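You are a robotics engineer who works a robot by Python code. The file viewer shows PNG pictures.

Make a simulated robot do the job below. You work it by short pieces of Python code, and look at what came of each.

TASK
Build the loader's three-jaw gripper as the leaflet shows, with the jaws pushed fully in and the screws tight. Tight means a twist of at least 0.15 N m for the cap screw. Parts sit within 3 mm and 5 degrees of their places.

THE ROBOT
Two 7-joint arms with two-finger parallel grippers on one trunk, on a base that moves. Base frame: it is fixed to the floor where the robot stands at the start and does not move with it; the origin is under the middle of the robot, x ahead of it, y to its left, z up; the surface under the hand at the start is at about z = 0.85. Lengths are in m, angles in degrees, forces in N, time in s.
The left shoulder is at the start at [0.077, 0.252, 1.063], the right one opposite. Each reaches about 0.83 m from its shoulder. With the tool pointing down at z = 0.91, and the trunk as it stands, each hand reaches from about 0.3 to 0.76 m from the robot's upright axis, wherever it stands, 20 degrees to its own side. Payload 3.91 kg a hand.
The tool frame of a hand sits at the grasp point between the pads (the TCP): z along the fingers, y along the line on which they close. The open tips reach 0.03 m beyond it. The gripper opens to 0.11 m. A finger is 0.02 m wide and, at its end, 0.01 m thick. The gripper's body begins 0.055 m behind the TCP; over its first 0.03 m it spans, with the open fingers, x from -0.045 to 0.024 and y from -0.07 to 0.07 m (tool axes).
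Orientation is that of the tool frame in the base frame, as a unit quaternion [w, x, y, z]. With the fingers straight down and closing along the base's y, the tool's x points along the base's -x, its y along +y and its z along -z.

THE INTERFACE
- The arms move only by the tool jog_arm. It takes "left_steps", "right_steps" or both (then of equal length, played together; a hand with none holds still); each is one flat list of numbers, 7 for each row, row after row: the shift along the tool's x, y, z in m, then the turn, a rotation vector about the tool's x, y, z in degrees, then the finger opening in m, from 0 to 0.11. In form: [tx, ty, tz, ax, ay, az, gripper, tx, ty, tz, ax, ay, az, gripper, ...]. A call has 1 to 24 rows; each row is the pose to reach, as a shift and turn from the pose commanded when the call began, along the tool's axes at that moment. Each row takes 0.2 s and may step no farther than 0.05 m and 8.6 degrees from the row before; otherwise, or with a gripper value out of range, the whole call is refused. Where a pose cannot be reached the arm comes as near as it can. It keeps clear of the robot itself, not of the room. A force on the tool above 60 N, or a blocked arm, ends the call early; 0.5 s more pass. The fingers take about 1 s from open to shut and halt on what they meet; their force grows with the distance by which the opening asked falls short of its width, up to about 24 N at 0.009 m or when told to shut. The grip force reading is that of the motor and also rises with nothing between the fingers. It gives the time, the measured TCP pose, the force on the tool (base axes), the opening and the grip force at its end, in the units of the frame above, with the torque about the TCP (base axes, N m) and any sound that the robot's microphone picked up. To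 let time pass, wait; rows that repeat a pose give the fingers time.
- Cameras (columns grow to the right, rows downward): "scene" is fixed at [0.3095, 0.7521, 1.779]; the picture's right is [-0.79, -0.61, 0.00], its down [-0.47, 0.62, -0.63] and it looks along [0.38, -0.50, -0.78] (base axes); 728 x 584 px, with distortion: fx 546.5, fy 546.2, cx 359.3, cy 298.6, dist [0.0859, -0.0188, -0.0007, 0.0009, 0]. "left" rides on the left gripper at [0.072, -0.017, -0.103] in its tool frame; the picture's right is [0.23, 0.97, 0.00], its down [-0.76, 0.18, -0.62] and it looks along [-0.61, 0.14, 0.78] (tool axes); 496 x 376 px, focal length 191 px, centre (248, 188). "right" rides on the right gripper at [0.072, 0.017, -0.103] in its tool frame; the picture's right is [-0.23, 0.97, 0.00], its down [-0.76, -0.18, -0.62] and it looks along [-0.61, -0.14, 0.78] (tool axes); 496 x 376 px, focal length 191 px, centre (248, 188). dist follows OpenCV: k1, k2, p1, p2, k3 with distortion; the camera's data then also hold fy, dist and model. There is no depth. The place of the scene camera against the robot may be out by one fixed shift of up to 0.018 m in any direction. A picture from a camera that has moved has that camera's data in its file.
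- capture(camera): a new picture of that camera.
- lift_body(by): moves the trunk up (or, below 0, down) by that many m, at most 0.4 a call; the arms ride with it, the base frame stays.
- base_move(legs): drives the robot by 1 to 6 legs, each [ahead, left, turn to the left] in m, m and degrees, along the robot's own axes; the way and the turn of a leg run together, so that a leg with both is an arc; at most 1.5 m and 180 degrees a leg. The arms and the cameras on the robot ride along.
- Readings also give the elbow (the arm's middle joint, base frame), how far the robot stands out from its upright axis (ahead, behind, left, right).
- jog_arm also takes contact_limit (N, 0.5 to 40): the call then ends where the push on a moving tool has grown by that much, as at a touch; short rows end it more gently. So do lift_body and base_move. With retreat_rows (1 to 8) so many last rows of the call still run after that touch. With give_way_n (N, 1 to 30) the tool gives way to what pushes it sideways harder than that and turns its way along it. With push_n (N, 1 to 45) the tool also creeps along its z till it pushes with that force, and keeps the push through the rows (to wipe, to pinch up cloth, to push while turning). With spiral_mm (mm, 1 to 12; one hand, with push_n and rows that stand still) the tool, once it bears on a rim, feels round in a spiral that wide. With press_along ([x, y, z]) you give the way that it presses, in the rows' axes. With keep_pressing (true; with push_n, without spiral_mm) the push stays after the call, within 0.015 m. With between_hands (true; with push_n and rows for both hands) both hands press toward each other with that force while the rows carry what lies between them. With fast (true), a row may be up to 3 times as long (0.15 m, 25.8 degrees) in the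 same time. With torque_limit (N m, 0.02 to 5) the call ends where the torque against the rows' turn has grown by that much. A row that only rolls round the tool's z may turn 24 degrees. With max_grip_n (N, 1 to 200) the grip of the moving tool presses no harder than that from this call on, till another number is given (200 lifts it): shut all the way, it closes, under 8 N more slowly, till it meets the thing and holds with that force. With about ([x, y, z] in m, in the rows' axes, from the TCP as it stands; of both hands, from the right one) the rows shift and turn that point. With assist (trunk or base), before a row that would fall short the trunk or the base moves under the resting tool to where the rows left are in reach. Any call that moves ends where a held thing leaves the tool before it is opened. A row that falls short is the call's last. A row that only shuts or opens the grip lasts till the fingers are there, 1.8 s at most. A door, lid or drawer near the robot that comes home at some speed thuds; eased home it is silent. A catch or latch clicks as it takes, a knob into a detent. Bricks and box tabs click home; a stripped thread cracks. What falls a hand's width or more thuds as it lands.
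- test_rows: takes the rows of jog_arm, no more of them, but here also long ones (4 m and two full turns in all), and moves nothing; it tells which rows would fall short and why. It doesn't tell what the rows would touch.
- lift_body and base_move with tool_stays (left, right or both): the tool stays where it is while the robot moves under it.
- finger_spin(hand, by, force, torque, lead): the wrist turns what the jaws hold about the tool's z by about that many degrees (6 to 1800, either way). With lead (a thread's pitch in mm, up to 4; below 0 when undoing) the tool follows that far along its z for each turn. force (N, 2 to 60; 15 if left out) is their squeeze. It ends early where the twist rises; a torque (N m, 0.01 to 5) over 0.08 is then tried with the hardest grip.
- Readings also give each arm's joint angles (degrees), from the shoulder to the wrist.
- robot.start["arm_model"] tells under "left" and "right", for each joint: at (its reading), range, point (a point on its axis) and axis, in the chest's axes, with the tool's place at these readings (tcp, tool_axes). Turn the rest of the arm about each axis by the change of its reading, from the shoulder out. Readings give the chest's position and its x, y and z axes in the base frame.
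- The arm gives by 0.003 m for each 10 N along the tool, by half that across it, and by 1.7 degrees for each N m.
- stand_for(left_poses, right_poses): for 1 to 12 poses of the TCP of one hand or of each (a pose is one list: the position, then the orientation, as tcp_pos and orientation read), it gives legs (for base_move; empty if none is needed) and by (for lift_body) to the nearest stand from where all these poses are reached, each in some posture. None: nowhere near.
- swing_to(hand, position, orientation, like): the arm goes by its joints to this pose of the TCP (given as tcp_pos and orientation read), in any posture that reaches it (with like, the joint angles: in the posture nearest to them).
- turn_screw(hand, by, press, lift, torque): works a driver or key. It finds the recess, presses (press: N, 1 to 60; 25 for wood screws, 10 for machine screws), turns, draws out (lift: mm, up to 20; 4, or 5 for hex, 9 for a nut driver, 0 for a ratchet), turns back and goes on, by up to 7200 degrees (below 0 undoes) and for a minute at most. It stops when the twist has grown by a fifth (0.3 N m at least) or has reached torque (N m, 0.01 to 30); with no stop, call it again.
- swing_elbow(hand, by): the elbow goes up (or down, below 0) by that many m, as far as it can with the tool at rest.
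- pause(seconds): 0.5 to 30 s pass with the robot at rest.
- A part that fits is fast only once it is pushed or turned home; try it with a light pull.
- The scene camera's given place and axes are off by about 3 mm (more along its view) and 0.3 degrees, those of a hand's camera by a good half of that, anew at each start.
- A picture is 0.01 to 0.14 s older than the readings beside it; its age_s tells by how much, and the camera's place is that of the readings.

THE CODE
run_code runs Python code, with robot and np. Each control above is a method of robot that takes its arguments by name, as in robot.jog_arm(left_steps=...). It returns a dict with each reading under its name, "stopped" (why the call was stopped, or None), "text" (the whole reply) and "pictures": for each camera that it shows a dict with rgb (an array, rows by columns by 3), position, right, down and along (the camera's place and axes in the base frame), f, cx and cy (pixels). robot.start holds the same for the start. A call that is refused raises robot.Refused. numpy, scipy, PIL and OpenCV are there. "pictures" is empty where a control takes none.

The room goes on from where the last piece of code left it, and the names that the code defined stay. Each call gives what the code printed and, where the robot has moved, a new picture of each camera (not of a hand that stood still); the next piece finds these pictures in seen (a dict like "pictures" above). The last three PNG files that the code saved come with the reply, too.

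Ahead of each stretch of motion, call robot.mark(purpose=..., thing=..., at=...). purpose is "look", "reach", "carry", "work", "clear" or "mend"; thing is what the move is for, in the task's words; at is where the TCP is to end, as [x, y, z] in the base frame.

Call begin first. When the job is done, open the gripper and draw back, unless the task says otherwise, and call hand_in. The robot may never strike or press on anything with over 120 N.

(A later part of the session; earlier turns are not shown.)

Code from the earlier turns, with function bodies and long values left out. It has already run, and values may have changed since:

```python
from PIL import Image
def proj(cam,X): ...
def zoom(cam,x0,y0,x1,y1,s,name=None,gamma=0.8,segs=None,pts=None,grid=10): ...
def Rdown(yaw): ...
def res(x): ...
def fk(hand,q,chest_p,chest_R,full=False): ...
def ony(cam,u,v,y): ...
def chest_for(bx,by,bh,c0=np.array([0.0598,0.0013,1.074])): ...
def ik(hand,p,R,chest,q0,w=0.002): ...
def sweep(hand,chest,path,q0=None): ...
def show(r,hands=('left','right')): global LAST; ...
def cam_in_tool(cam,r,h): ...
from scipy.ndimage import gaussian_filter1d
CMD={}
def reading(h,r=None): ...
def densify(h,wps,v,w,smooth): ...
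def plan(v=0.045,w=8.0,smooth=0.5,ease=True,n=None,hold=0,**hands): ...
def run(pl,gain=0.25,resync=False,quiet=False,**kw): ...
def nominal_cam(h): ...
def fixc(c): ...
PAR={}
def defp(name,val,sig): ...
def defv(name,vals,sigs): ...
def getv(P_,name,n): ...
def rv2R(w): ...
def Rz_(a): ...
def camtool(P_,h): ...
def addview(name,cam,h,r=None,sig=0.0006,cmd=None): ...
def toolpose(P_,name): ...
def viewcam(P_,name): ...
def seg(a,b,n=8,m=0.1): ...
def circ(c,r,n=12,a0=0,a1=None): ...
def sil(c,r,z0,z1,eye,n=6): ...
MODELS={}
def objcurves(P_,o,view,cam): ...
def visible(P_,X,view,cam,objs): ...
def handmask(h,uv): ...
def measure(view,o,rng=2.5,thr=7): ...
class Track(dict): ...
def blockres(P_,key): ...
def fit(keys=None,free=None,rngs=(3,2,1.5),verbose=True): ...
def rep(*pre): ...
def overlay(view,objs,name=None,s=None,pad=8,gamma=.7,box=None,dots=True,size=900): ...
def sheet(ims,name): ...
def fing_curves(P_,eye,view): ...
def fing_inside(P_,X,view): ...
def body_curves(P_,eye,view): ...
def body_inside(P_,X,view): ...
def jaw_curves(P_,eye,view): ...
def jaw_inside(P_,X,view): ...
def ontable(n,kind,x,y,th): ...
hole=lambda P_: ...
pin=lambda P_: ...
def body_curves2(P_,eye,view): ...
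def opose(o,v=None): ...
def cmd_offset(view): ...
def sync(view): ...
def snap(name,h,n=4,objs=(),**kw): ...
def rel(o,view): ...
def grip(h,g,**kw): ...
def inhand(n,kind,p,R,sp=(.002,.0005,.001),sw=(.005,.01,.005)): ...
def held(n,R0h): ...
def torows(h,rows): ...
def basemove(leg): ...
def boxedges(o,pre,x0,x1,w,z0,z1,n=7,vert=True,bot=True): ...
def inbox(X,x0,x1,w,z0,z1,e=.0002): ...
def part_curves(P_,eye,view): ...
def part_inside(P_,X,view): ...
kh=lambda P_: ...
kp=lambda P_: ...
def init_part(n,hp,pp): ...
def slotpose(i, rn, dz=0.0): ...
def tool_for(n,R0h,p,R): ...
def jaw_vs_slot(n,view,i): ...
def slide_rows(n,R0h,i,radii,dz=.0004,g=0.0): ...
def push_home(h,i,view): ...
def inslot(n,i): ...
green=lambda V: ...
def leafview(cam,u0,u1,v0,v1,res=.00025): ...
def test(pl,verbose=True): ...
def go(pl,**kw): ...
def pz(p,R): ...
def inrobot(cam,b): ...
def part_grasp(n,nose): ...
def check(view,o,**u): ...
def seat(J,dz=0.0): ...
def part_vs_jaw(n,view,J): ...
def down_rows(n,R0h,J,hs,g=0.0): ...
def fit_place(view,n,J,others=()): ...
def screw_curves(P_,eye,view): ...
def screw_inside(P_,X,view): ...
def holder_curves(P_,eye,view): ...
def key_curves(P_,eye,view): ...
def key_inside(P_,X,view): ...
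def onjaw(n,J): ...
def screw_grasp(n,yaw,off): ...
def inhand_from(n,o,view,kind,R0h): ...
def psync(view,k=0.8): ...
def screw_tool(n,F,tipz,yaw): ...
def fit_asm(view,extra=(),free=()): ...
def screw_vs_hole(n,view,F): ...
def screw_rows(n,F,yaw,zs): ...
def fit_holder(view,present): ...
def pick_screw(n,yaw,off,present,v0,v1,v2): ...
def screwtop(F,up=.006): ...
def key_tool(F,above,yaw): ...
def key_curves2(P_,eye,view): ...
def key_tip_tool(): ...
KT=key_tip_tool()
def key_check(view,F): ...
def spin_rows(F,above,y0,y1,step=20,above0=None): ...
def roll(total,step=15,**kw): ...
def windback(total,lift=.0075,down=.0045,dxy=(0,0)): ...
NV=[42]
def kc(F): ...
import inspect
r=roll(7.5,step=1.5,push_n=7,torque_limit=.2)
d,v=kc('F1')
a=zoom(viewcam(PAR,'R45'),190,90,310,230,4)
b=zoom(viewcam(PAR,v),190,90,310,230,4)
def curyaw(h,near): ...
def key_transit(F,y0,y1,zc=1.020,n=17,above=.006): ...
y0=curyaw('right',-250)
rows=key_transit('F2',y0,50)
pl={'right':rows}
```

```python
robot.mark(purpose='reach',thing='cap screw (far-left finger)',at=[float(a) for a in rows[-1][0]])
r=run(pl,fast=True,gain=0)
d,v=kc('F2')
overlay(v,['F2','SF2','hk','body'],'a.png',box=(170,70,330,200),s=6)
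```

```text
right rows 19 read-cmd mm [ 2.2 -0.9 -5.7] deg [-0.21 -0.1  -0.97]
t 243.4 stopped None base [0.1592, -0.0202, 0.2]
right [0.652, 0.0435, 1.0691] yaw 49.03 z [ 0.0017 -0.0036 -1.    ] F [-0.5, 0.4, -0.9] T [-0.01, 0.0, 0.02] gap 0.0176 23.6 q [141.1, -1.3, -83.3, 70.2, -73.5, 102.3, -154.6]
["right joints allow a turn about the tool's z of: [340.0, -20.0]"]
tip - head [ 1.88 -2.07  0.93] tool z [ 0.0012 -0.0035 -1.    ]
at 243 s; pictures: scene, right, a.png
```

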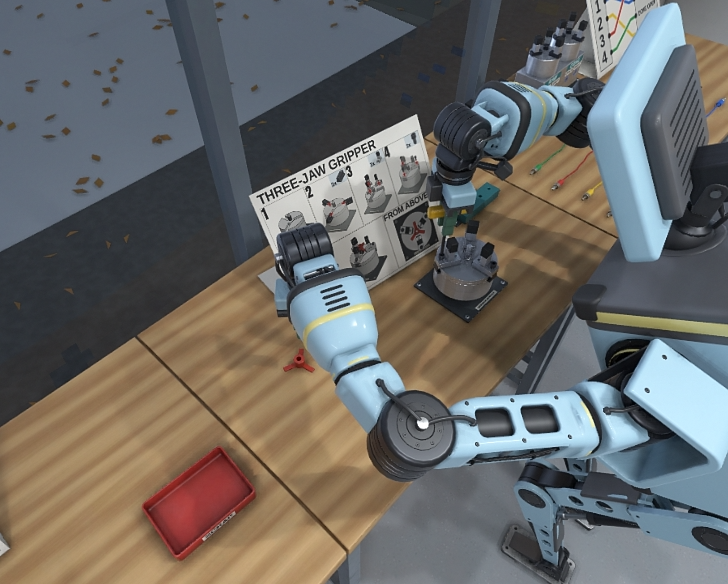

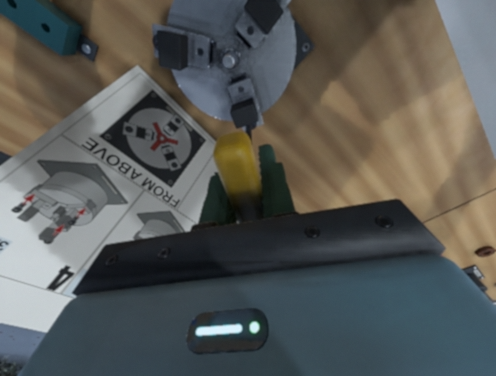

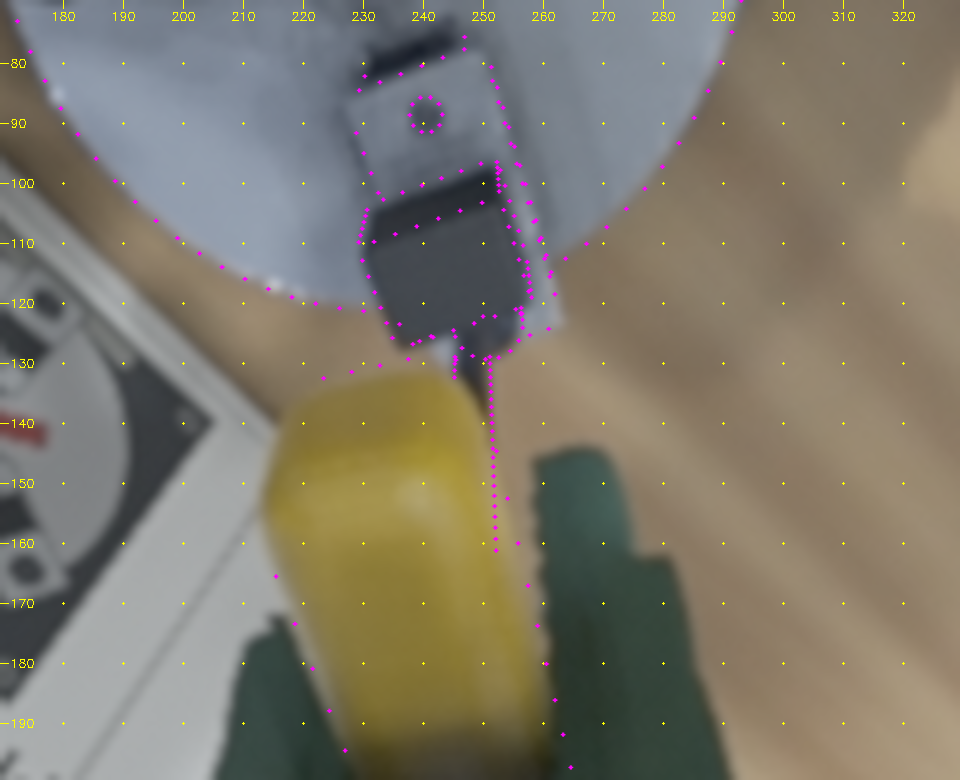

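```python
psync(v,1.0)
robot.mark(purpose='work',thing='cap screw (far-left finger)',at=[float(a) for a in key_tool('F2',-.009,50)[0]])
p,R=key_tool('F2',.001,49.5);p[:2]+=[.0002,-.0003]
rows=[(p,R,0.0),(p,R,0.0)]+[(p+[0,0,-.0015*i],R,0.0) for i in range(1,5)]
r=run({'right':rows},contact_limit=5,gain=0)
d,v=kc('F2')
overlay(v,['F2','SF2','hk','body'],'a.png',box=(200,80,300,160),s=8)
```

```text
off mm [ 1.77 -1.75 -5.07]
right rows 6 read-cmd mm [-0.   1.8  0.7] deg [-0.21 -0.1   0.15]
t 244.9 stopped None base [0.1592, -0.0202, 0.2]
right [0.65, 0.0459, 1.0645] yaw 49.65 z [ 0.0017 -0.0036 -1.    ] F [0.4, 0.9, 0.7] T [0.01, 0.02, 0.02] gap 0.0176 23.7 q [140.6, -1.4, -83.5, 70.9, -73.8, 101.8, -154.4]
["right joints allow a turn about the tool's z of: [340.0, -20.0]"]
tip - head [ 0.18  0.15 -4.69] tool z [-0.0002 -0.0034 -1.    ]
at 245 s; pictures: scene, right, a.png
```

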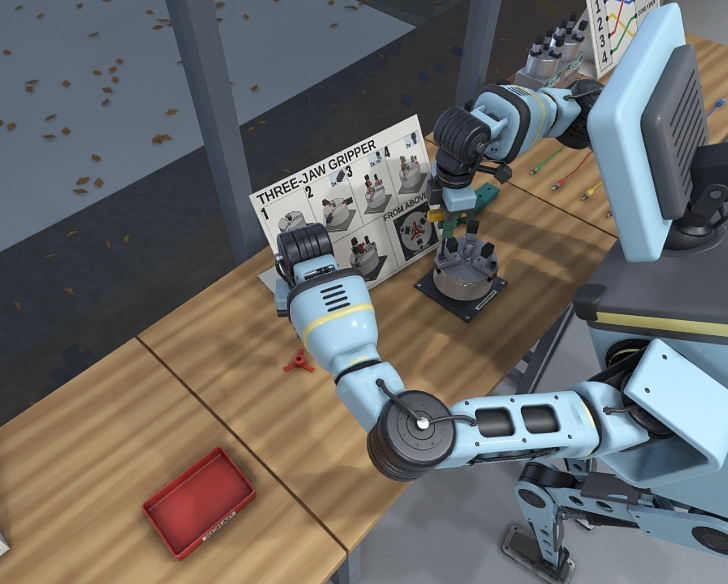

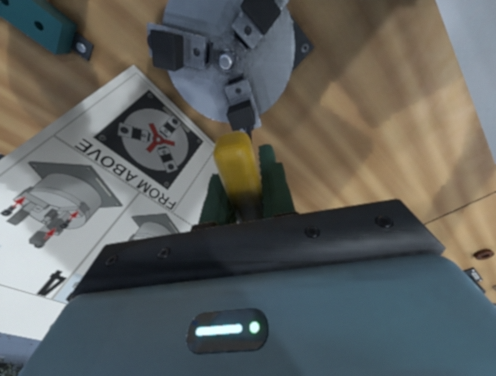

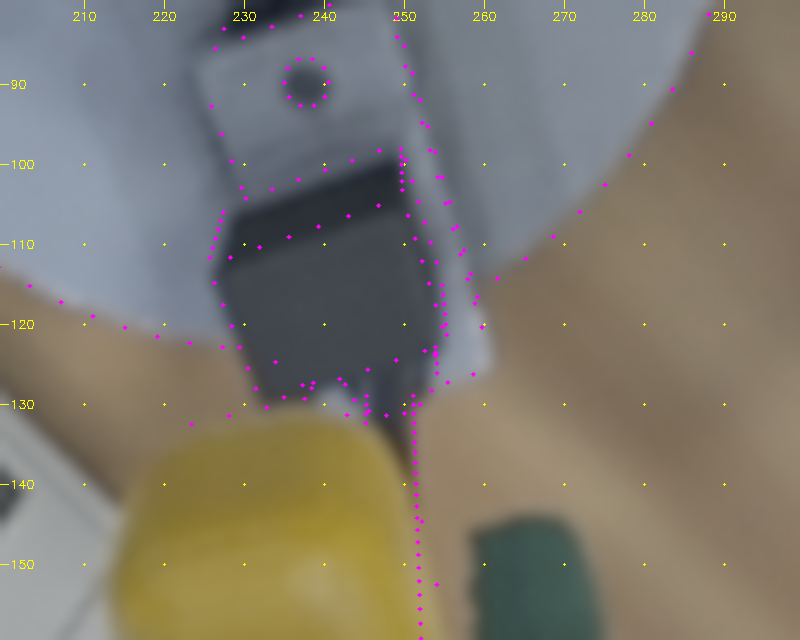

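```python
r=roll(304,step=16,push_n=7,torque_limit=.2)
d,v=kc('F2')
overlay(v,['F2','SF2','hk','body'],'a.png',box=(200,80,300,160),s=8,dots=False)
```

```text
t 249.2 stopped None base [0.1592, -0.0202, 0.2]
right [0.6485, 0.0451, 1.0626] yaw 105.78 z [ 0.0036  0.0048 -1.    ] F [0.1, -0.6, 5.1] T [0.02, 0.03, 0.01] gap 0.0176 24.1 q [160.4, -3.9, -112.7, 71.6, -45.1, 82.5, 138.7]
["right joints allow a turn about the tool's z of: [40.0, -320.0]"]
tip - head [ 0.49 -0.01 -5.61] tool z [ 0.0041  0.0044 -1.    ]
at 249 s; pictures: scene, right, a.png
```

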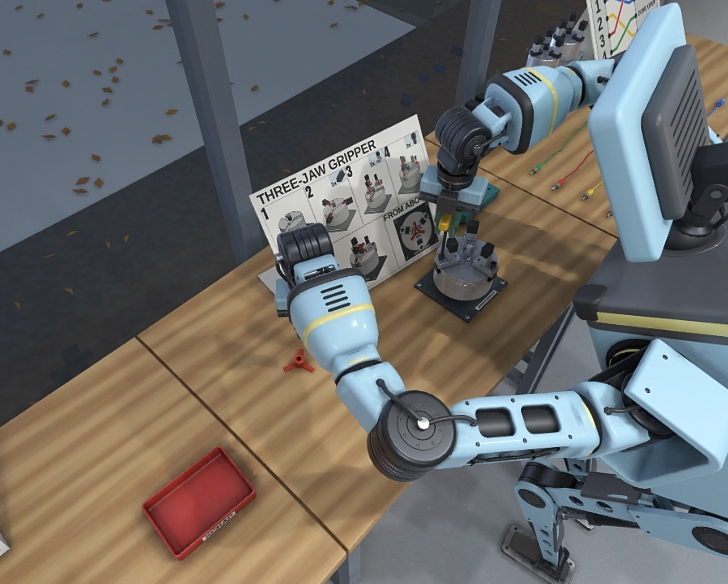

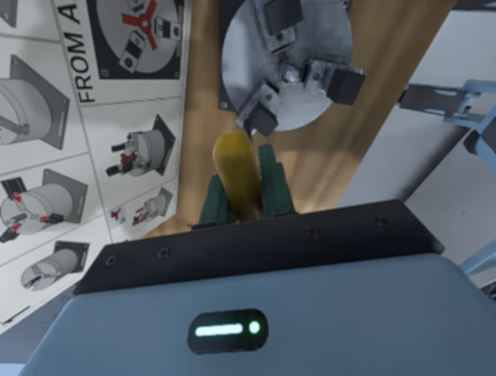

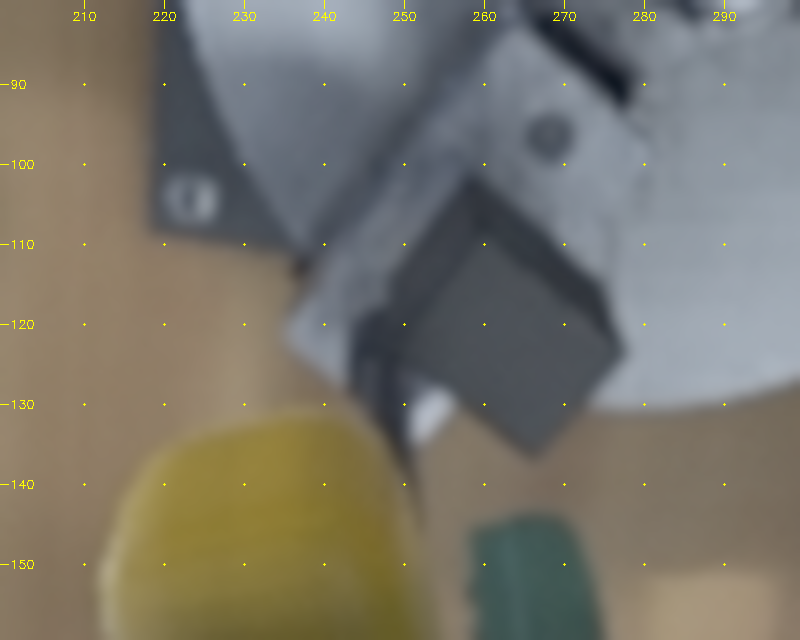

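```python
for i in range(3):
    r=windback(304,lift=.0095,down=.0055,dxy=(-d[0]*.5,-d[1]*.5))
    if r['stopped']: break
    r=roll(304,step=16,push_n=7,torque_limit=.2)
    d0=d;d,v=kc('F2')
    if r['stopped'] or d[2]>d0[2]+.0003 or np.hypot(*d[:2])>.0025: break
overlay(v,['F2','SF2','hk','body'],'a.png',box=(200,80,300,160),s=8,dots=False)
```

```text
t 252.9 stopped None base [0.1592, -0.0202, 0.2]
right [0.6496, 0.046, 1.0639] yaw 49.44 z [-0.0027  0.001  -1.    ] F [0.1, 0.3, 0.3] T [0.01, 0.01, -0.04] gap 0.0176 23.9 q [137.7, -1.5, -80.2, 71.1, -77.1, 103.9, -153.8]
t 257.2 stopped None base [0.1591, -0.0202, 0.2]
right [0.6485, 0.0464, 1.062] yaw 105.69 z [ 0.0028  0.0004 -1.    ] F [0.4, -0.3, 7.7] T [-0.02, -0.06, 0.03] gap 0.0176 24.2 q [154.7, -2.3, -105.2, 71.8, -53.4, 86.6, 142.9]
["right joints allow a turn about the tool's z of: [40.0, -320.0]"]
tip - head [ 0.34  0.2  -6.81] tool z [ 0.004  0.002 -1.   ]
t 260.8 stopped None base [0.1592, -0.0202, 0.2]
right [0.6495, 0.0451, 1.0627] yaw 49.65 z [ 0.0017 -0.0036 -1.    ] F [1.1, 0.1, -0.3] T [-0.09, -0.11, 0.02] gap 0.0176 24.0 q [137.4, -1.8, -78.8, 71.3, -78.2, 104.9, -153.4]
t 265.1 stopped None base [0.1591, -0.0202, 0.2]
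right [0.6488, 0.0469, 1.0599] yaw 105.37 z [ 0.0048 -0.0036 -1.    ] F [-0.3, -0.8, 9.6] T [-0.05, 0.06, -0.01] gap 0.0176 24.4 q [153.4, -2.0, -102.5, 71.7, -55.9, 88.5, 144.3]
["right joints allow a turn about the tool's z of: [40.0, -320.0]"]
tip - head [ 0.03  0.93 -8.44] tool z [ 0.0057 -0.0012 -1.    ]
t 269.0 stopped None base [0.1592, -0.0202, 0.2]
right [0.6493, 0.0448, 1.0612] yaw 49.54 z [ 0.0054  0.0025 -1.    ] F [1.1, 0.7, -0.5] T [0.04, -0.1, -0.02] gap 0.0176 24.1 q [139.4, -1.2, -81.3, 71.8, -75.8, 102.8, -153.7]
t 273.3 stopped None base [0.1592, -0.0202, 0.2]
right [0.6481, 0.0461, 1.0592] yaw 105.37 z [ 0. -0. -1.] F [1.0, -0.5, 6.2] T [-0.07, -0.12, 0.02] gap 0.0176 24.3 q [157.9, -2.9, -108.5, 71.9, -49.6, 84.9, 141.5]
["right joints allow a turn about the tool's z of: [40.0, -320.0]"]
tip - head [-0.1   0.11 -9.65] tool z [ 0.0027  0.0019 -1.    ]
at 273 s; pictures: scene, right, a.png
```

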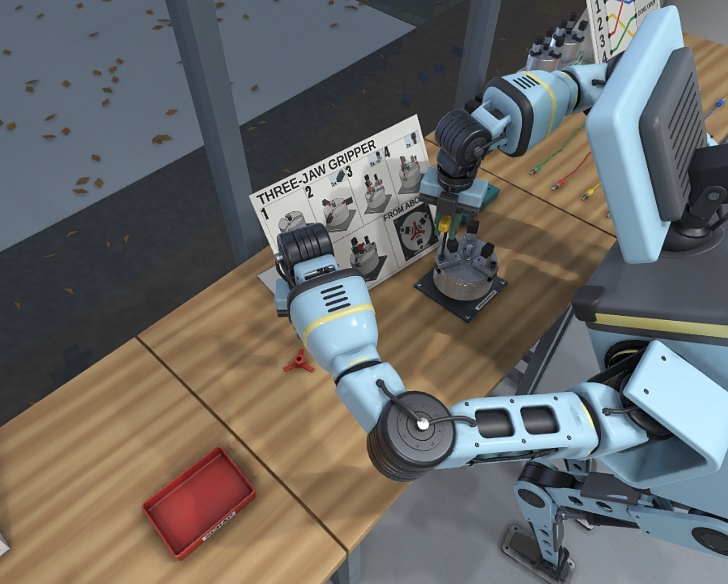

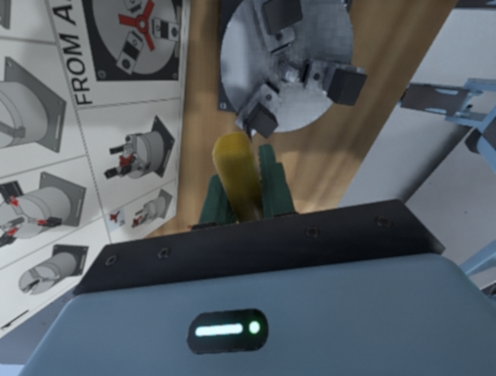

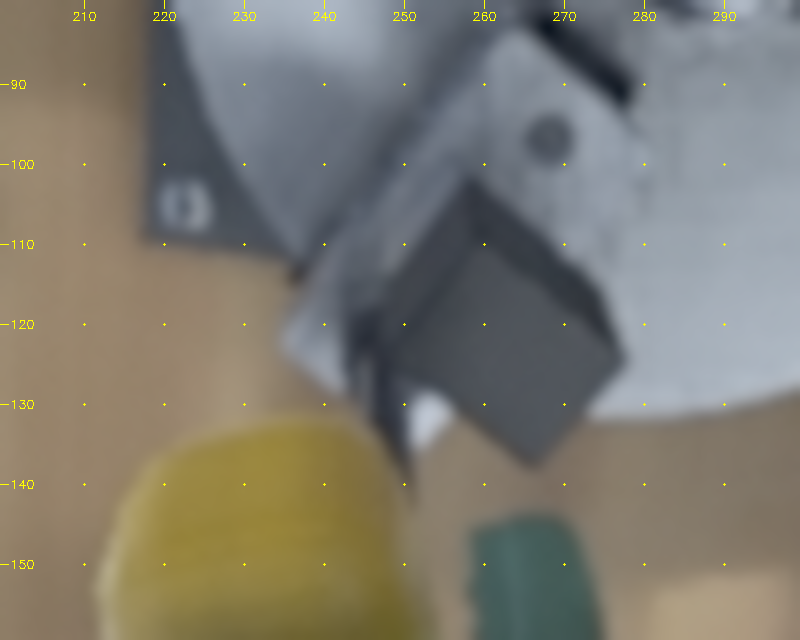

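```python
r=windback(304,lift=.0095,down=.0055)
r=roll(304,step=12.7,push_n=7,torque_limit=.2)
d,v=kc('F2')
if r['stopped'] and 'torque' in r['stopped']:
    r=roll(22,step=2.5,push_n=7,torque_limit=.35)
    d,v=kc('F2')
```

```text
t 276.9 stopped None base [0.1592, -0.0202, 0.2]
right [0.65, 0.0459, 1.06] yaw 49.54 z [ 0.0015 -0.0081 -1.    ] F [0.9, -0.6, -1.1] T [-0.1, -0.03, 0.01] gap 0.0176 23.4 q [138.2, -1.7, -80.9, 71.3, -76.8, 103.5, -153.7]
t 282.2 stopped None base [0.1592, -0.0202, 0.2]
right [0.6491, 0.0465, 1.0564] yaw 105.53 z [ 0.0008  0.0044 -1.    ] F [-0.2, -0.7, 5.1] T [-0.08, 0.0, -0.04] gap 0.0176 24.2 q [155.3, -2.2, -106.2, 72.3, -52.4, 85.5, 142.7]
["right joints allow a turn about the tool's z of: [40.0, -320.0]"]
tip - head [  0.2    1.1  -11.23] tool z [ 0.0018  0.0072 -1.    ]
at 282 s; pictures: scene
```

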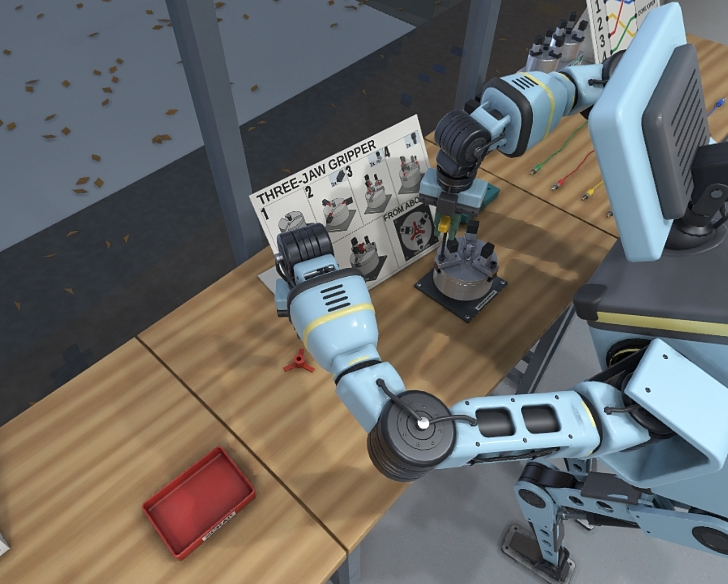

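```python
r=windback(304,lift=.0095,down=.0055,dxy=(0,-.0005))
r=roll(304,step=12.7,push_n=7,torque_limit=.2)
d,v=kc('F2')
if r['stopped'] and 'torque' in r['stopped']:
    r=roll(22,step=2.5,push_n=7,torque_limit=.35)
    d,v=kc('F2')
a=zoom(viewcam(PAR,'R45'),190,90,310,230,4);b=zoom(viewcam(PAR,v),190,90,310,230,4)
Image.fromarray(np.hstack([a,b])).save('a.png')
```

```text
t 286.0 stopped None base [0.1592, -0.0202, 0.2]
right [0.65, 0.0448, 1.059] yaw 49.44 z [ 0.0055  0.0025 -1.    ] F [0.5, 0.8, -0.2] T [0.07, -0.09, -0.02] gap 0.0176 24.3 q [136.9, -1.3, -79.5, 72.1, -78.3, 103.9, -153.2]
t 289.7 stopped stopped in row 13 (right hand): the torque grew by the amount asked; the commanded pose is now the measured one base [0.1591, -0.0202, 0.2]
right [0.6476, 0.0433, 1.0571] yaw -97.38 z [ 0.0055 -0.0032 -1.    ] F [0.7, 0.2, -0.2] T [0.02, -0.01, -0.01] gap 0.0176 23.8 q [142.4, -0.1, -87.6, 73.2, -70.8, 98.0, -7.5]
["right joints allow a turn about the tool's z of: [200.0, -160.0]", 'stopped in row 13 (right hand): the torque grew by the amount asked; the commanded pose is now the measured one']
tip - head [  0.93   0.29 -11.81] tool z [ 0.0042 -0.0019 -1.    ]
t 292.6 stopped None base [0.1592, -0.0202, 0.2]
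right [0.6476, 0.0433, 1.057] yaw -118.66 z [ 0.0017  0.001  -1.    ] F [1.3, 0.5, 6.4] T [-0.11, 0.06, 0.27] gap 0.0176 24.0 q [143.4, -0.1, -89.2, 73.1, -69.2, 96.9, 13.5]
["right joints allow a turn about the tool's z of: [170.0, -190.0]"]
tip - head [  1.5    0.01 -11.66] tool z [ 0.0016  0.0013 -1.    ]
at 293 s; pictures: scene, right, a.png
```

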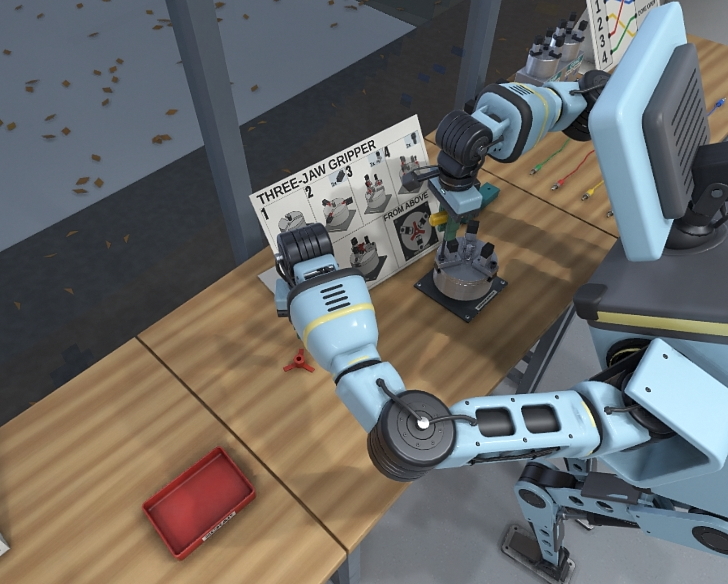

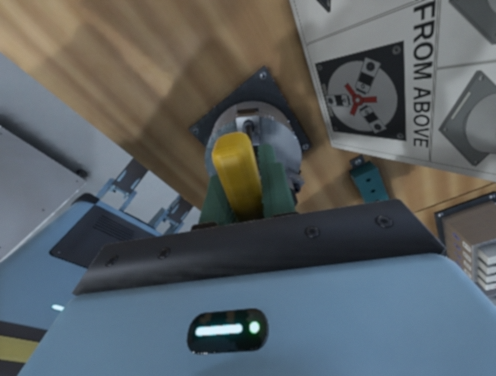

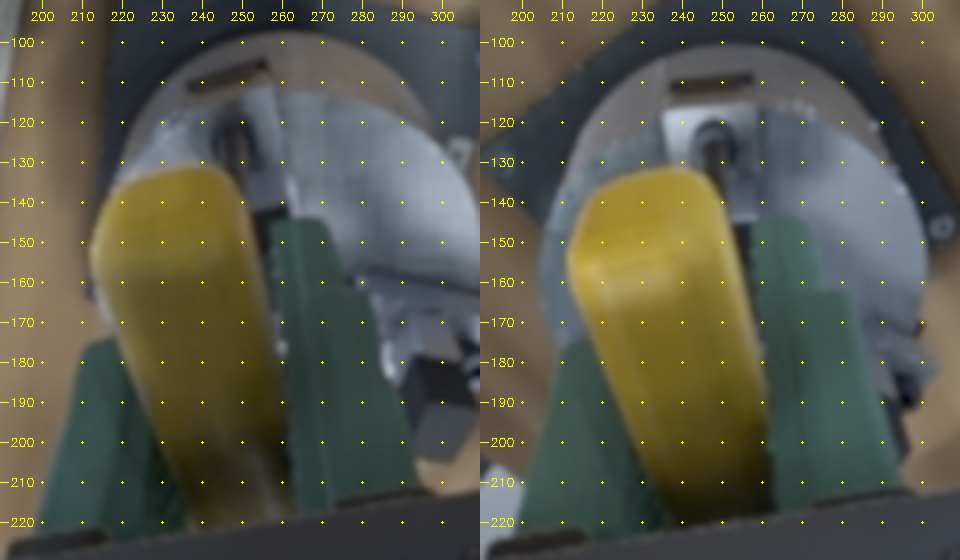

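```python
psync(v,1.0)
y0=curyaw('right',-120);print(y0)
rows=key_transit('F0',y0,58,n=13,above=.007)
for p,R,g in rows: print(np.round(p+R@KT,4),round(np.degrees(np.arctan2(-R[1,0],-R[0,0])),1))
pl={'right':rows};print(test(pl))
rr=rows[::3]+[rows[-1]]+[(*key_tool('F0',-.008,y),0.0) for y in np.linspace(58,-246,10)]
print(test({'right':rr}))
```

```text
off mm [ 0.5  -0.72  0.18]
-118.7536220950927
[0.6497 0.0437 0.9602] -115.8
[0.6497 0.0437 0.9682] -115.8
[0.6497 0.0437 0.9788] -106.4
[0.6497 0.0437 0.997 ] -90.9
[0.6491 0.0434 1.0144] -75.4
[0.638  0.0384 1.02  ] -59.9
[0.6215 0.0309 1.02  ] -44.4
[0.6055 0.0237 1.02  ] -28.9
[0.5889 0.0162 1.02  ] -13.4
[0.5724 0.0087 1.02  ] 2.2
[0.5575 0.0019 1.0187] 17.7
[0.5538 0.0003 1.0046] 33.2
[0.5538 0.0003 0.9905] 45.6
[0.5538 0.0003 0.9804] 54.1
[0.5538 0.0003 0.9758] 58.0
every row is in reach
True
every row is in reach
True
at 293 s; pictures: scene
```

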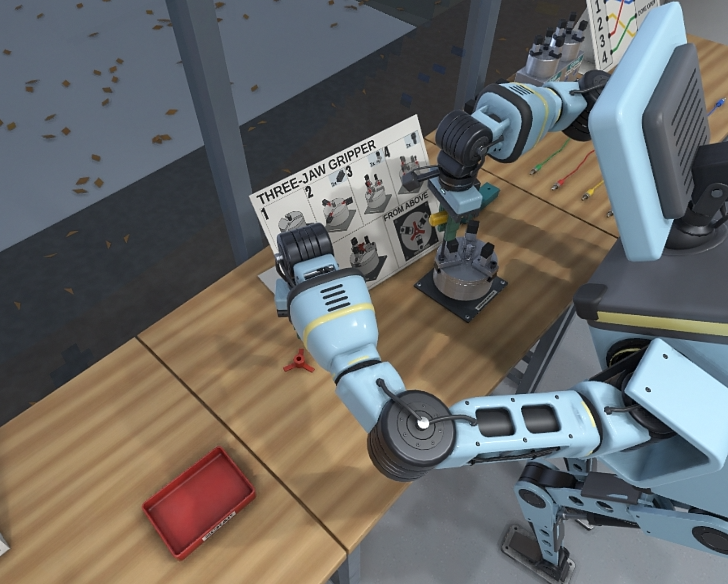

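```python
CMD['right'][0]=CMD['right'][0]-[0,0,.003]
rows=key_transit('F0',y0,58,n=13,above=.005,zc=1.021)
rows[0][0][2]+=.001;rows[1][0][2]+=.003
pl={'right':rows}
robot.mark(purpose='reach',thing='cap screw (front finger)',at=[float(a) for a in rows[-1][0]])
r=go(pl,fast=True,gain=0)
d,v=kc('F0')
overlay(v,['F0','SF0','hk','body'],'a.png',box=(170,70,330,200),s=6)
```

```text
every row is in reach
right rows 15 read-cmd mm [ 0.4  0.4 -0.3] deg [-0.1  -0.06 -0.51]
t 296.0 stopped None base [0.1592, -0.0202, 0.2]
right [0.5557, 0.0016, 1.0735] yaw 57.49 z [ 0.001  -0.0018 -1.    ] F [0.2, 0.1, -1.5] T [0.01, 0.0, 0.0] gap 0.0176 24.0 q [141.2, 9.1, -78.1, 98.1, -68.3, 101.4, -144.2]
["right joints allow a turn about the tool's z of: [330.0, -30.0]"]
tip - head [0.35 0.83 3.93] tool z [ 0.0007 -0.0017 -1.    ]
at 296 s; pictures: scene, right, a.png
```

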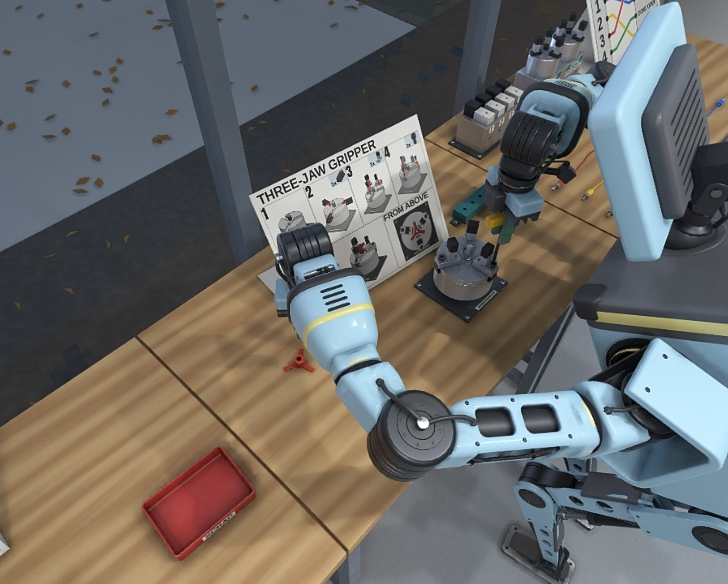

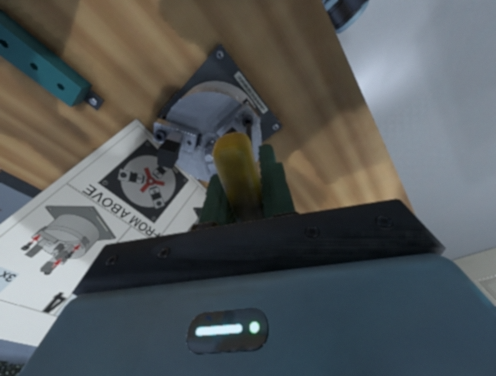

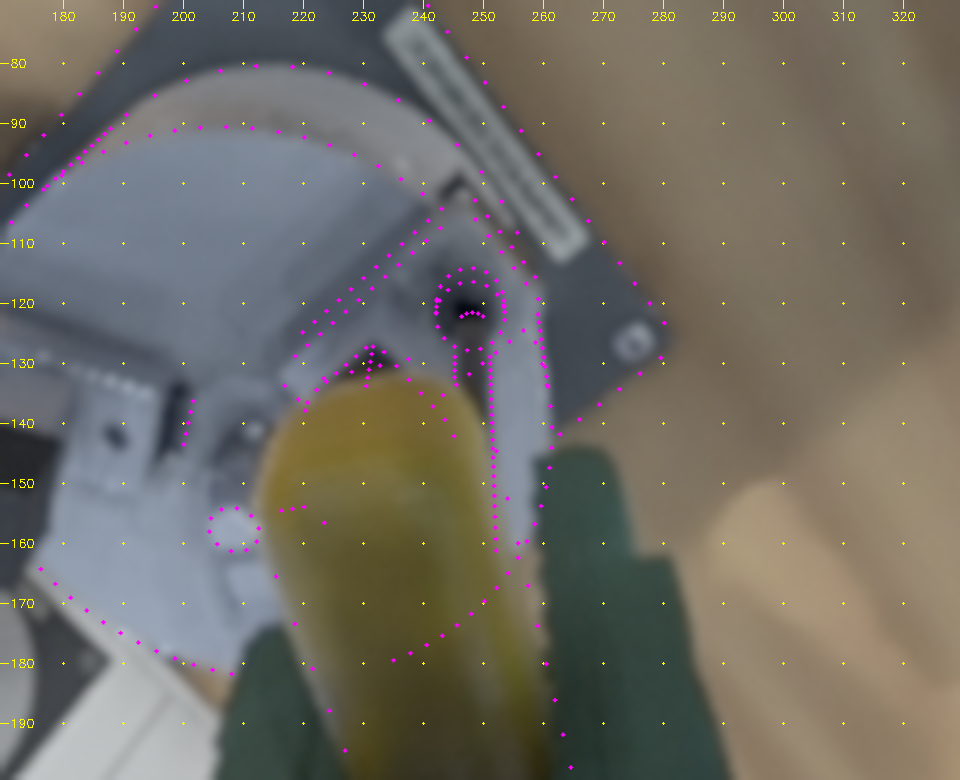

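```python
psync(v,.8)
robot.mark(purpose='work',thing='cap screw (front finger)',at=[float(a) for a in key_tool('F0',-.011,58)[0]])
p,R=key_tool('F0',.0015,57.6)
rows=[(p+[0,0,-.002*i],R,0.0) for i in range(0,4)]
r=run({'right':rows},contact_limit=5,gain=0)
d,v=kc('F0')
if np.hypot(*d[:2])<.0016:
    r=roll(304,step=16,push_n=7,torque_limit=.2)
    d,v=kc('F0')
overlay(v,['F0','SF0','hk','body'],'a.png',box=(200,80,300,160),s=8,dots=False)
```

```text
off mm [ 0.29  0.98 -1.07]
right rows 4 read-cmd mm [-0.7 -0.2  3.7] deg [-0.1  -0.06 -0.11]
t 297.6 stopped stopped in row 4 (right hand): the force on the tool changed by as much as was asked; the commanded pose now lies on the row's line, as far along as the tool got base [0.1592, -0.0202, 0.2]
right [0.5546, 0.001, 1.068] yaw 57.49 z [ 0.001  -0.0018 -1.    ] F [-0.8, 0.4, -0.6] T [0.0, 0.02, 0.01] gap 0.0176 24.5 q [140.6, 9.3, -78.4, 98.9, -68.8, 101.0, -143.8]
["right joints allow a turn about the tool's z of: [330.0, -30.0]", "stopped in row 4 (right hand): the force on the tool changed by as much as was asked; the commanded pose now lies on the row's line, as far along as the tool got"]
tip - head [-0.21  0.31 -2.29] tool z [ 0.0004 -0.0031 -1.    ]
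t 301.8 stopped None base [0.1592, -0.0203, 0.2]
right [0.5527, 0.0032, 1.0649] yaw 113.51 z [ 0.0017 -0.0011 -1.    ] F [-0.8, -2.0, 7.0] T [-0.12, 0.01, 0.04] gap 0.0176 23.7 q [171.0, 6.5, -112.0, 99.4, -41.6, 73.5, 141.9]
["right joints allow a turn about the tool's z of: [30.0, -330.0]"]
tip - head [ 0.07  0.16 -4.2 ] tool z [ 0.0028  0.0005 -1.    ]
at 302 s; pictures: scene, right, a.png
```

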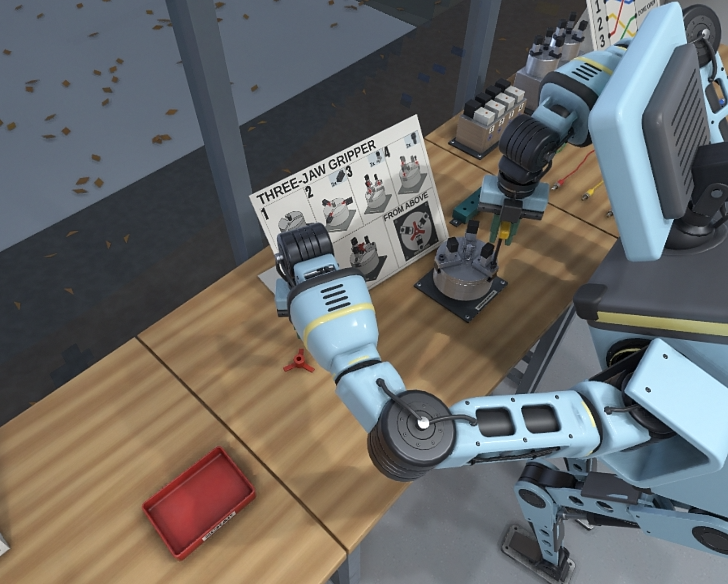

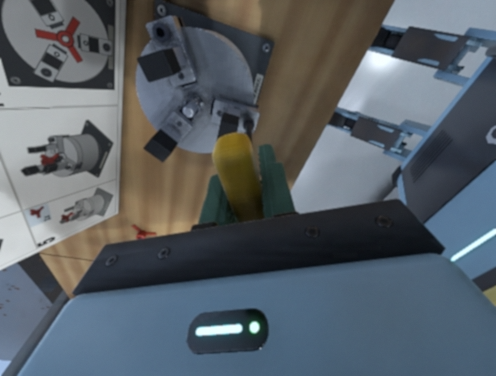

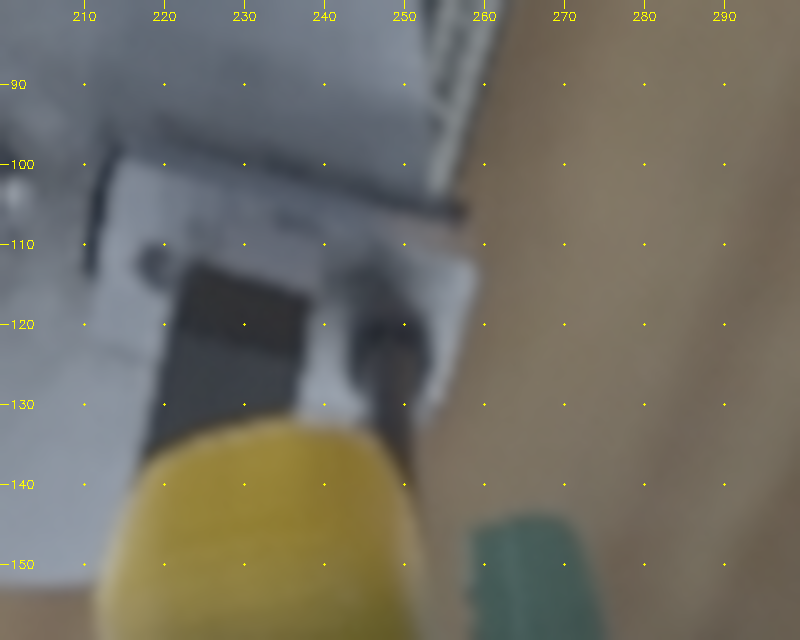

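```python
for i in range(3):
    r=windback(304,lift=.0095,down=.0055,dxy=(-d[0]*.5+.0002,-d[1]*.5))
    if r['stopped']: break
    r=roll(304,step=16,push_n=7,torque_limit=.2)
    d0=d;d,v=kc('F0')
    if r['stopped'] or d[2]>d0[2]-.0003 or np.hypot(*d[:2])>.0025: break
overlay(v,['F0','SF0','hk','body'],'a.png',box=(200,80,300,160),s=8,dots=False)
```

```text
t 305.7 stopped None base [0.1592, -0.0202, 0.2]
right [0.5553, 0.0021, 1.0661] yaw 57.39 z [-0.001   0.0018 -1.    ] F [0.3, 0.1, -0.7] T [-0.01, 0.01, 0.02] gap 0.0176 24.1 q [140.6, 9.6, -78.9, 99.2, -68.7, 100.3, -143.9]
t 310.0 stopped None base [0.1592, -0.0202, 0.2]
right [0.554, 0.0045, 1.0649] yaw 113.51 z [ 0.0017 -0.0011 -1.    ] F [-0.3, -0.5, 6.9] T [-0.08, -0.03, 0.02] gap 0.0176 24.4 q [170.9, 6.4, -112.3, 99.5, -41.6, 73.2, 141.8]
["right joints allow a turn about the tool's z of: [30.0, -330.0]"]
tip - head [ 0.48 -0.03 -5.09] tool z [ 0.0023  0.     -1.    ]
t 313.9 stopped None base [0.1592, -0.0202, 0.2]
right [0.5541, 0.0017, 1.0643] yaw 57.49 z [ 0.  0. -1.] F [0.1, 0.4, 0.1] T [0.01, 0.0, 0.02] gap 0.0176 23.8 q [137.8, 9.0, -75.7, 99.4, -71.0, 103.3, -142.7]
t 318.2 stopped None base [0.1591, -0.0202, 0.2]
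right [0.5543, 0.0017, 1.064] yaw 113.16 z [ 0.0006 -0.0028 -1.    ] F [-0.8, 0.1, 7.2] T [-0.05, 0.04, 0.01] gap 0.0176 23.6 q [170.9, 6.5, -112.1, 99.5, -41.6, 73.3, 142.2]
["right joints allow a turn about the tool's z of: [30.0, -330.0]"]
tip - head [-0.02  0.02 -6.3 ] tool z [ 0.0013  0.0007 -1.    ]
t 322.0 stopped None base [0.1591, -0.0202, 0.2]
right [0.5537, -0.0002, 1.0635] yaw 57.39 z [ 0.001  -0.0018 -1.    ] F [0.5, 0.6, 1.0] T [0.01, -0.04, -0.01] gap 0.0176 23.3 q [140.8, 9.7, -79.3, 99.6, -68.7, 100.0, -143.9]
t 326.2 stopped None base [0.1592, -0.0202, 0.2]
right [0.5528, 0.0024, 1.0608] yaw 113.16 z [ 0.0028  0.0006 -1.    ] F [0.4, 0.6, 7.4] T [0.01, -0.05, 0.01] gap 0.0176 24.3 q [171.0, 6.5, -112.4, 99.9, -41.6, 72.7, 142.3]
["right joints allow a turn about the tool's z of: [30.0, -330.0]"]
tip - head [-0.12  0.15 -7.6 ] tool z [ 0.0029  0.0013 -1.    ]
at 326 s; pictures: scene, right, a.png
```

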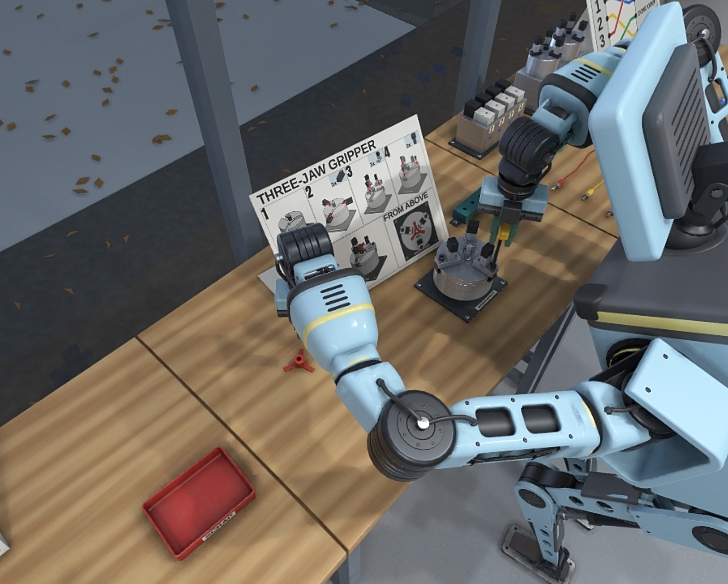

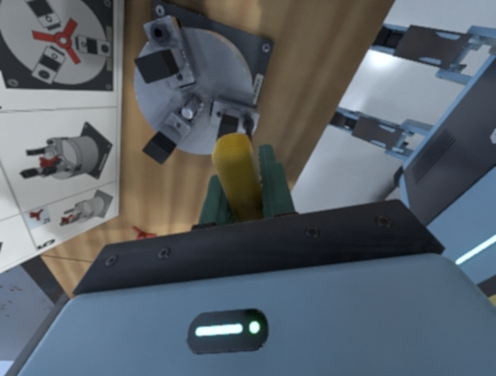

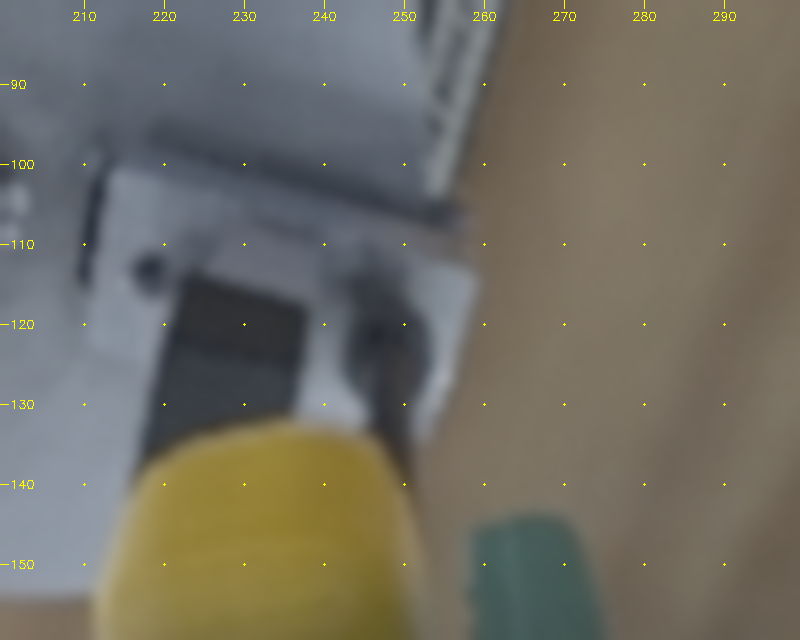

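```python
for i in range(3):
    r=windback(304,lift=.0095,down=.0055,dxy=(-d[0]*.5+.0002,-d[1]*.5))
    if r['stopped']: break
    r=roll(304,step=12.7 if i else 15,push_n=7,torque_limit=.2)
    d0=d;d,v=kc('F0')
    if r['stopped'] or d[2]>d0[2]-.0003 or np.hypot(*d[:2])>.0025: break
if r['stopped'] and 'torque' in r['stopped']:
    r=roll(22,step=2.5,push_n=7,torque_limit=.35)
    d,v=kc('F0')
overlay(v,['F0','SF0','hk','body'],'a.png',box=(200,80,300,160),s=8,dots=False)
```

```text
t 330.1 stopped None base [0.1591, -0.0202, 0.2]
right [0.5529, 0.0015, 1.0627] yaw 57.49 z [-0.0008 -0.0027 -1.    ] F [-0.1, 0.1, -0.7] T [0.04, 0.01, -0.04] gap 0.0176 24.0 q [137.3, 9.0, -76.1, 99.6, -71.3, 103.0, -142.8]
t 334.8 stopped None base [0.1591, -0.0203, 0.2]
right [0.5534, 0.0032, 1.058] yaw 113.51 z [-0.0028 -0.0006 -1.    ] F [-0.4, 0.9, -1.1] T [0.02, 0.05, 0.01] gap 0.0176 24.5 q [170.1, 6.4, -112.4, 100.2, -42.2, 72.4, 142.3]
["right joints allow a turn about the tool's z of: [30.0, -330.0]"]
tip - head [ -0.17  -0.08 -12.32] tool z [-0.0027 -0.001  -1.    ]
t 338.6 stopped None base [0.1592, -0.0202, 0.2]
right [0.5544, 0.0008, 1.0622] yaw 57.23 z [ 0.001  -0.0018 -1.    ] F [-0.1, 0.2, -0.4] T [0.03, -0.02, 0.0] gap 0.0176 24.4 q [138.4, 9.2, -76.6, 99.4, -70.6, 102.5, -143.0]
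t 344.0 stopped stopped in row 22 (right hand): the torque grew by the amount asked; the commanded pose is now the measured one base [0.1592, -0.0202, 0.2]
right [0.553, 0.0005, 1.0559] yaw 150.20 z [-0.0028  0.0049 -1.    ] F [0.4, -0.7, -0.4] T [0.01, -0.02, -0.02] gap 0.0176 24.0 q [165.7, 8.6, -107.1, 100.6, -47.2, 76.0, 109.6]
["right joints allow a turn about the tool's z of: [60.0, -300.0]", 'stopped in row 22 (right hand): the torque grew by the amount asked; the commanded pose is now the measured one']
tip - head [ -0.48  -0.22 -12.78] tool z [-0.002   0.0066 -1.    ]
t 346.9 stopped None base [0.1592, -0.0202, 0.2]
right [0.5532, 0.0008, 1.0559] yaw 128.82 z [ 0.0007  0.0107 -0.9999] F [-1.1, 0.5, 5.1] T [-0.04, 0.05, 0.24] gap 0.0176 24.1 q [169.1, 7.4, -110.9, 100.6, -43.7, 73.1, 128.3]
["right joints allow a turn about the tool's z of: [40.0, -320.0]"]
tip - head [ -0.43  -0.04 -12.84] tool z [ 0.0029  0.0093 -1.    ]
at 347 s; pictures: scene, right, a.png
```

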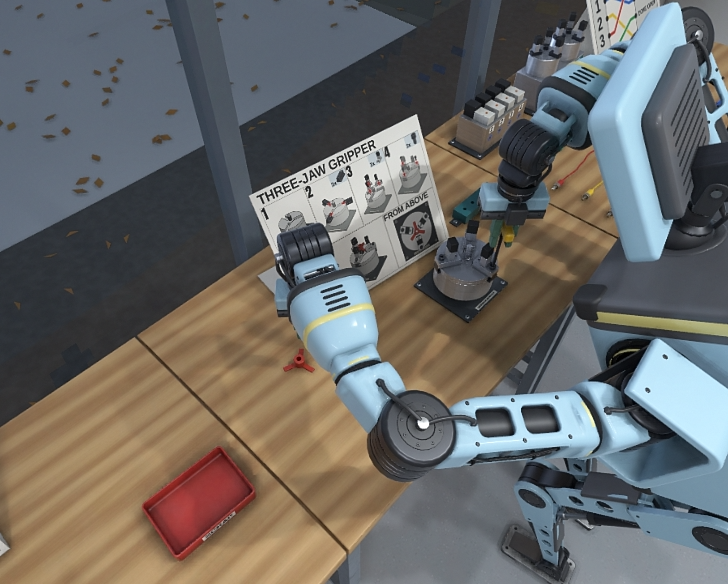

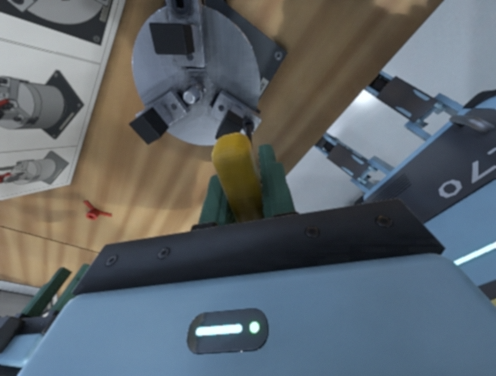

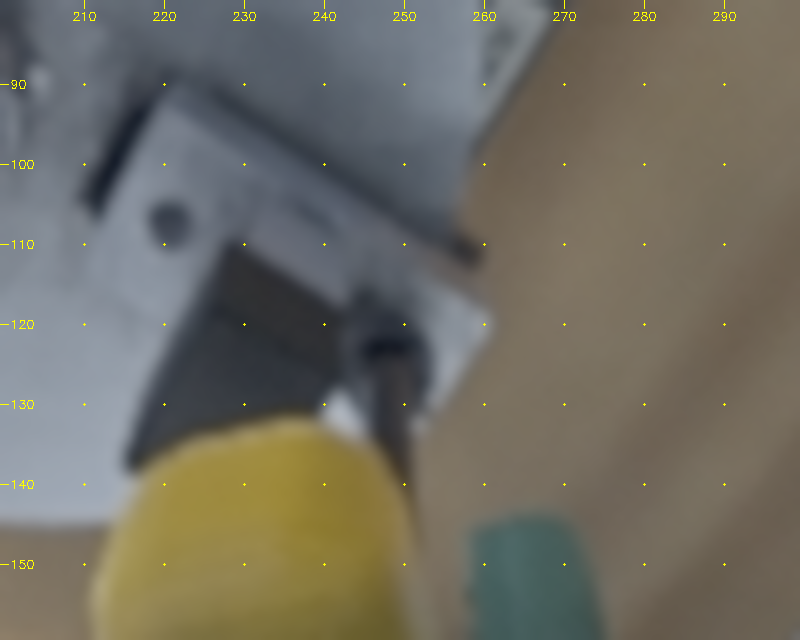

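```python
print(NV)
vs=['R%d'%i for i in range(46,NV[0])]
tiles=[]
for vv in vs:
    c=viewcam(PAR,vv);p,R=toolpose(PAR,vv)
    u=proj(c,np.array([screwtop('F1',0),screwtop('F2',0),screwtop('F0',0)]))
    print(vv,np.round(p,3),round(np.degrees(np.arctan2(-R[1,0],-R[0,0]))),np.round(u).tolist())
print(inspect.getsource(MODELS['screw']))
```

```text
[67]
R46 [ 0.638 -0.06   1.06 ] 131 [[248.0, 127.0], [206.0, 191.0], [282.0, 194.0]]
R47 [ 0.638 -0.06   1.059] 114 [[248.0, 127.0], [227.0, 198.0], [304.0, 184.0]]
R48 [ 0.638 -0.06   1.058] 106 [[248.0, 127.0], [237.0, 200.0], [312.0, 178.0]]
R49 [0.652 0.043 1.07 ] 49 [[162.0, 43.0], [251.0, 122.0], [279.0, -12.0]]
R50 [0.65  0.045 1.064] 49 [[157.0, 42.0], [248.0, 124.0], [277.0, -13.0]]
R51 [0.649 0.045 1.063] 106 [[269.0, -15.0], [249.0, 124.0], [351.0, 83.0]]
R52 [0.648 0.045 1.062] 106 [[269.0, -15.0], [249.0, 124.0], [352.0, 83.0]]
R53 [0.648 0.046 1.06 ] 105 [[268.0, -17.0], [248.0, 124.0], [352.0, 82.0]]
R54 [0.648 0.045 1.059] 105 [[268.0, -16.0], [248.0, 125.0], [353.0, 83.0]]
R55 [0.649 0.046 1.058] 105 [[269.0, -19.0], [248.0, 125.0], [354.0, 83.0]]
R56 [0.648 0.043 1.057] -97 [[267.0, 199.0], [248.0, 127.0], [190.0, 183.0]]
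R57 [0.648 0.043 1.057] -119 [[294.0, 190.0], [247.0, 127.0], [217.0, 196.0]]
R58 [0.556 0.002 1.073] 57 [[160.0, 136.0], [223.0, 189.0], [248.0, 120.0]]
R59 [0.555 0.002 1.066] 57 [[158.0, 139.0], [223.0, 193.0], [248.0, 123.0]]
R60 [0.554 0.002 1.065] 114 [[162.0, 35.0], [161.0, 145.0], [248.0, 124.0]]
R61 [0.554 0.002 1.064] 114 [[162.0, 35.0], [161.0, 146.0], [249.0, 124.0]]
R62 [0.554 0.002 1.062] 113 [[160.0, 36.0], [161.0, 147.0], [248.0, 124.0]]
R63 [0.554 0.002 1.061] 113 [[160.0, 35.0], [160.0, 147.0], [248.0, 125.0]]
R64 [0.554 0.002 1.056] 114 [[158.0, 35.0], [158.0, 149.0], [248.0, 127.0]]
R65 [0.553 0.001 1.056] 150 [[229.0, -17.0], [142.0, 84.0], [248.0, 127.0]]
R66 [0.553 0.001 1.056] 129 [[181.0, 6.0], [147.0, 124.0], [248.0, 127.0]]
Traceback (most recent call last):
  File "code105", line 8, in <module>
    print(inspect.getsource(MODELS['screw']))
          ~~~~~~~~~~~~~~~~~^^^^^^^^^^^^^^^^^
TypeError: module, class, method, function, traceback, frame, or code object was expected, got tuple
at 347 s; pictures: none, as the robot has not moved
```

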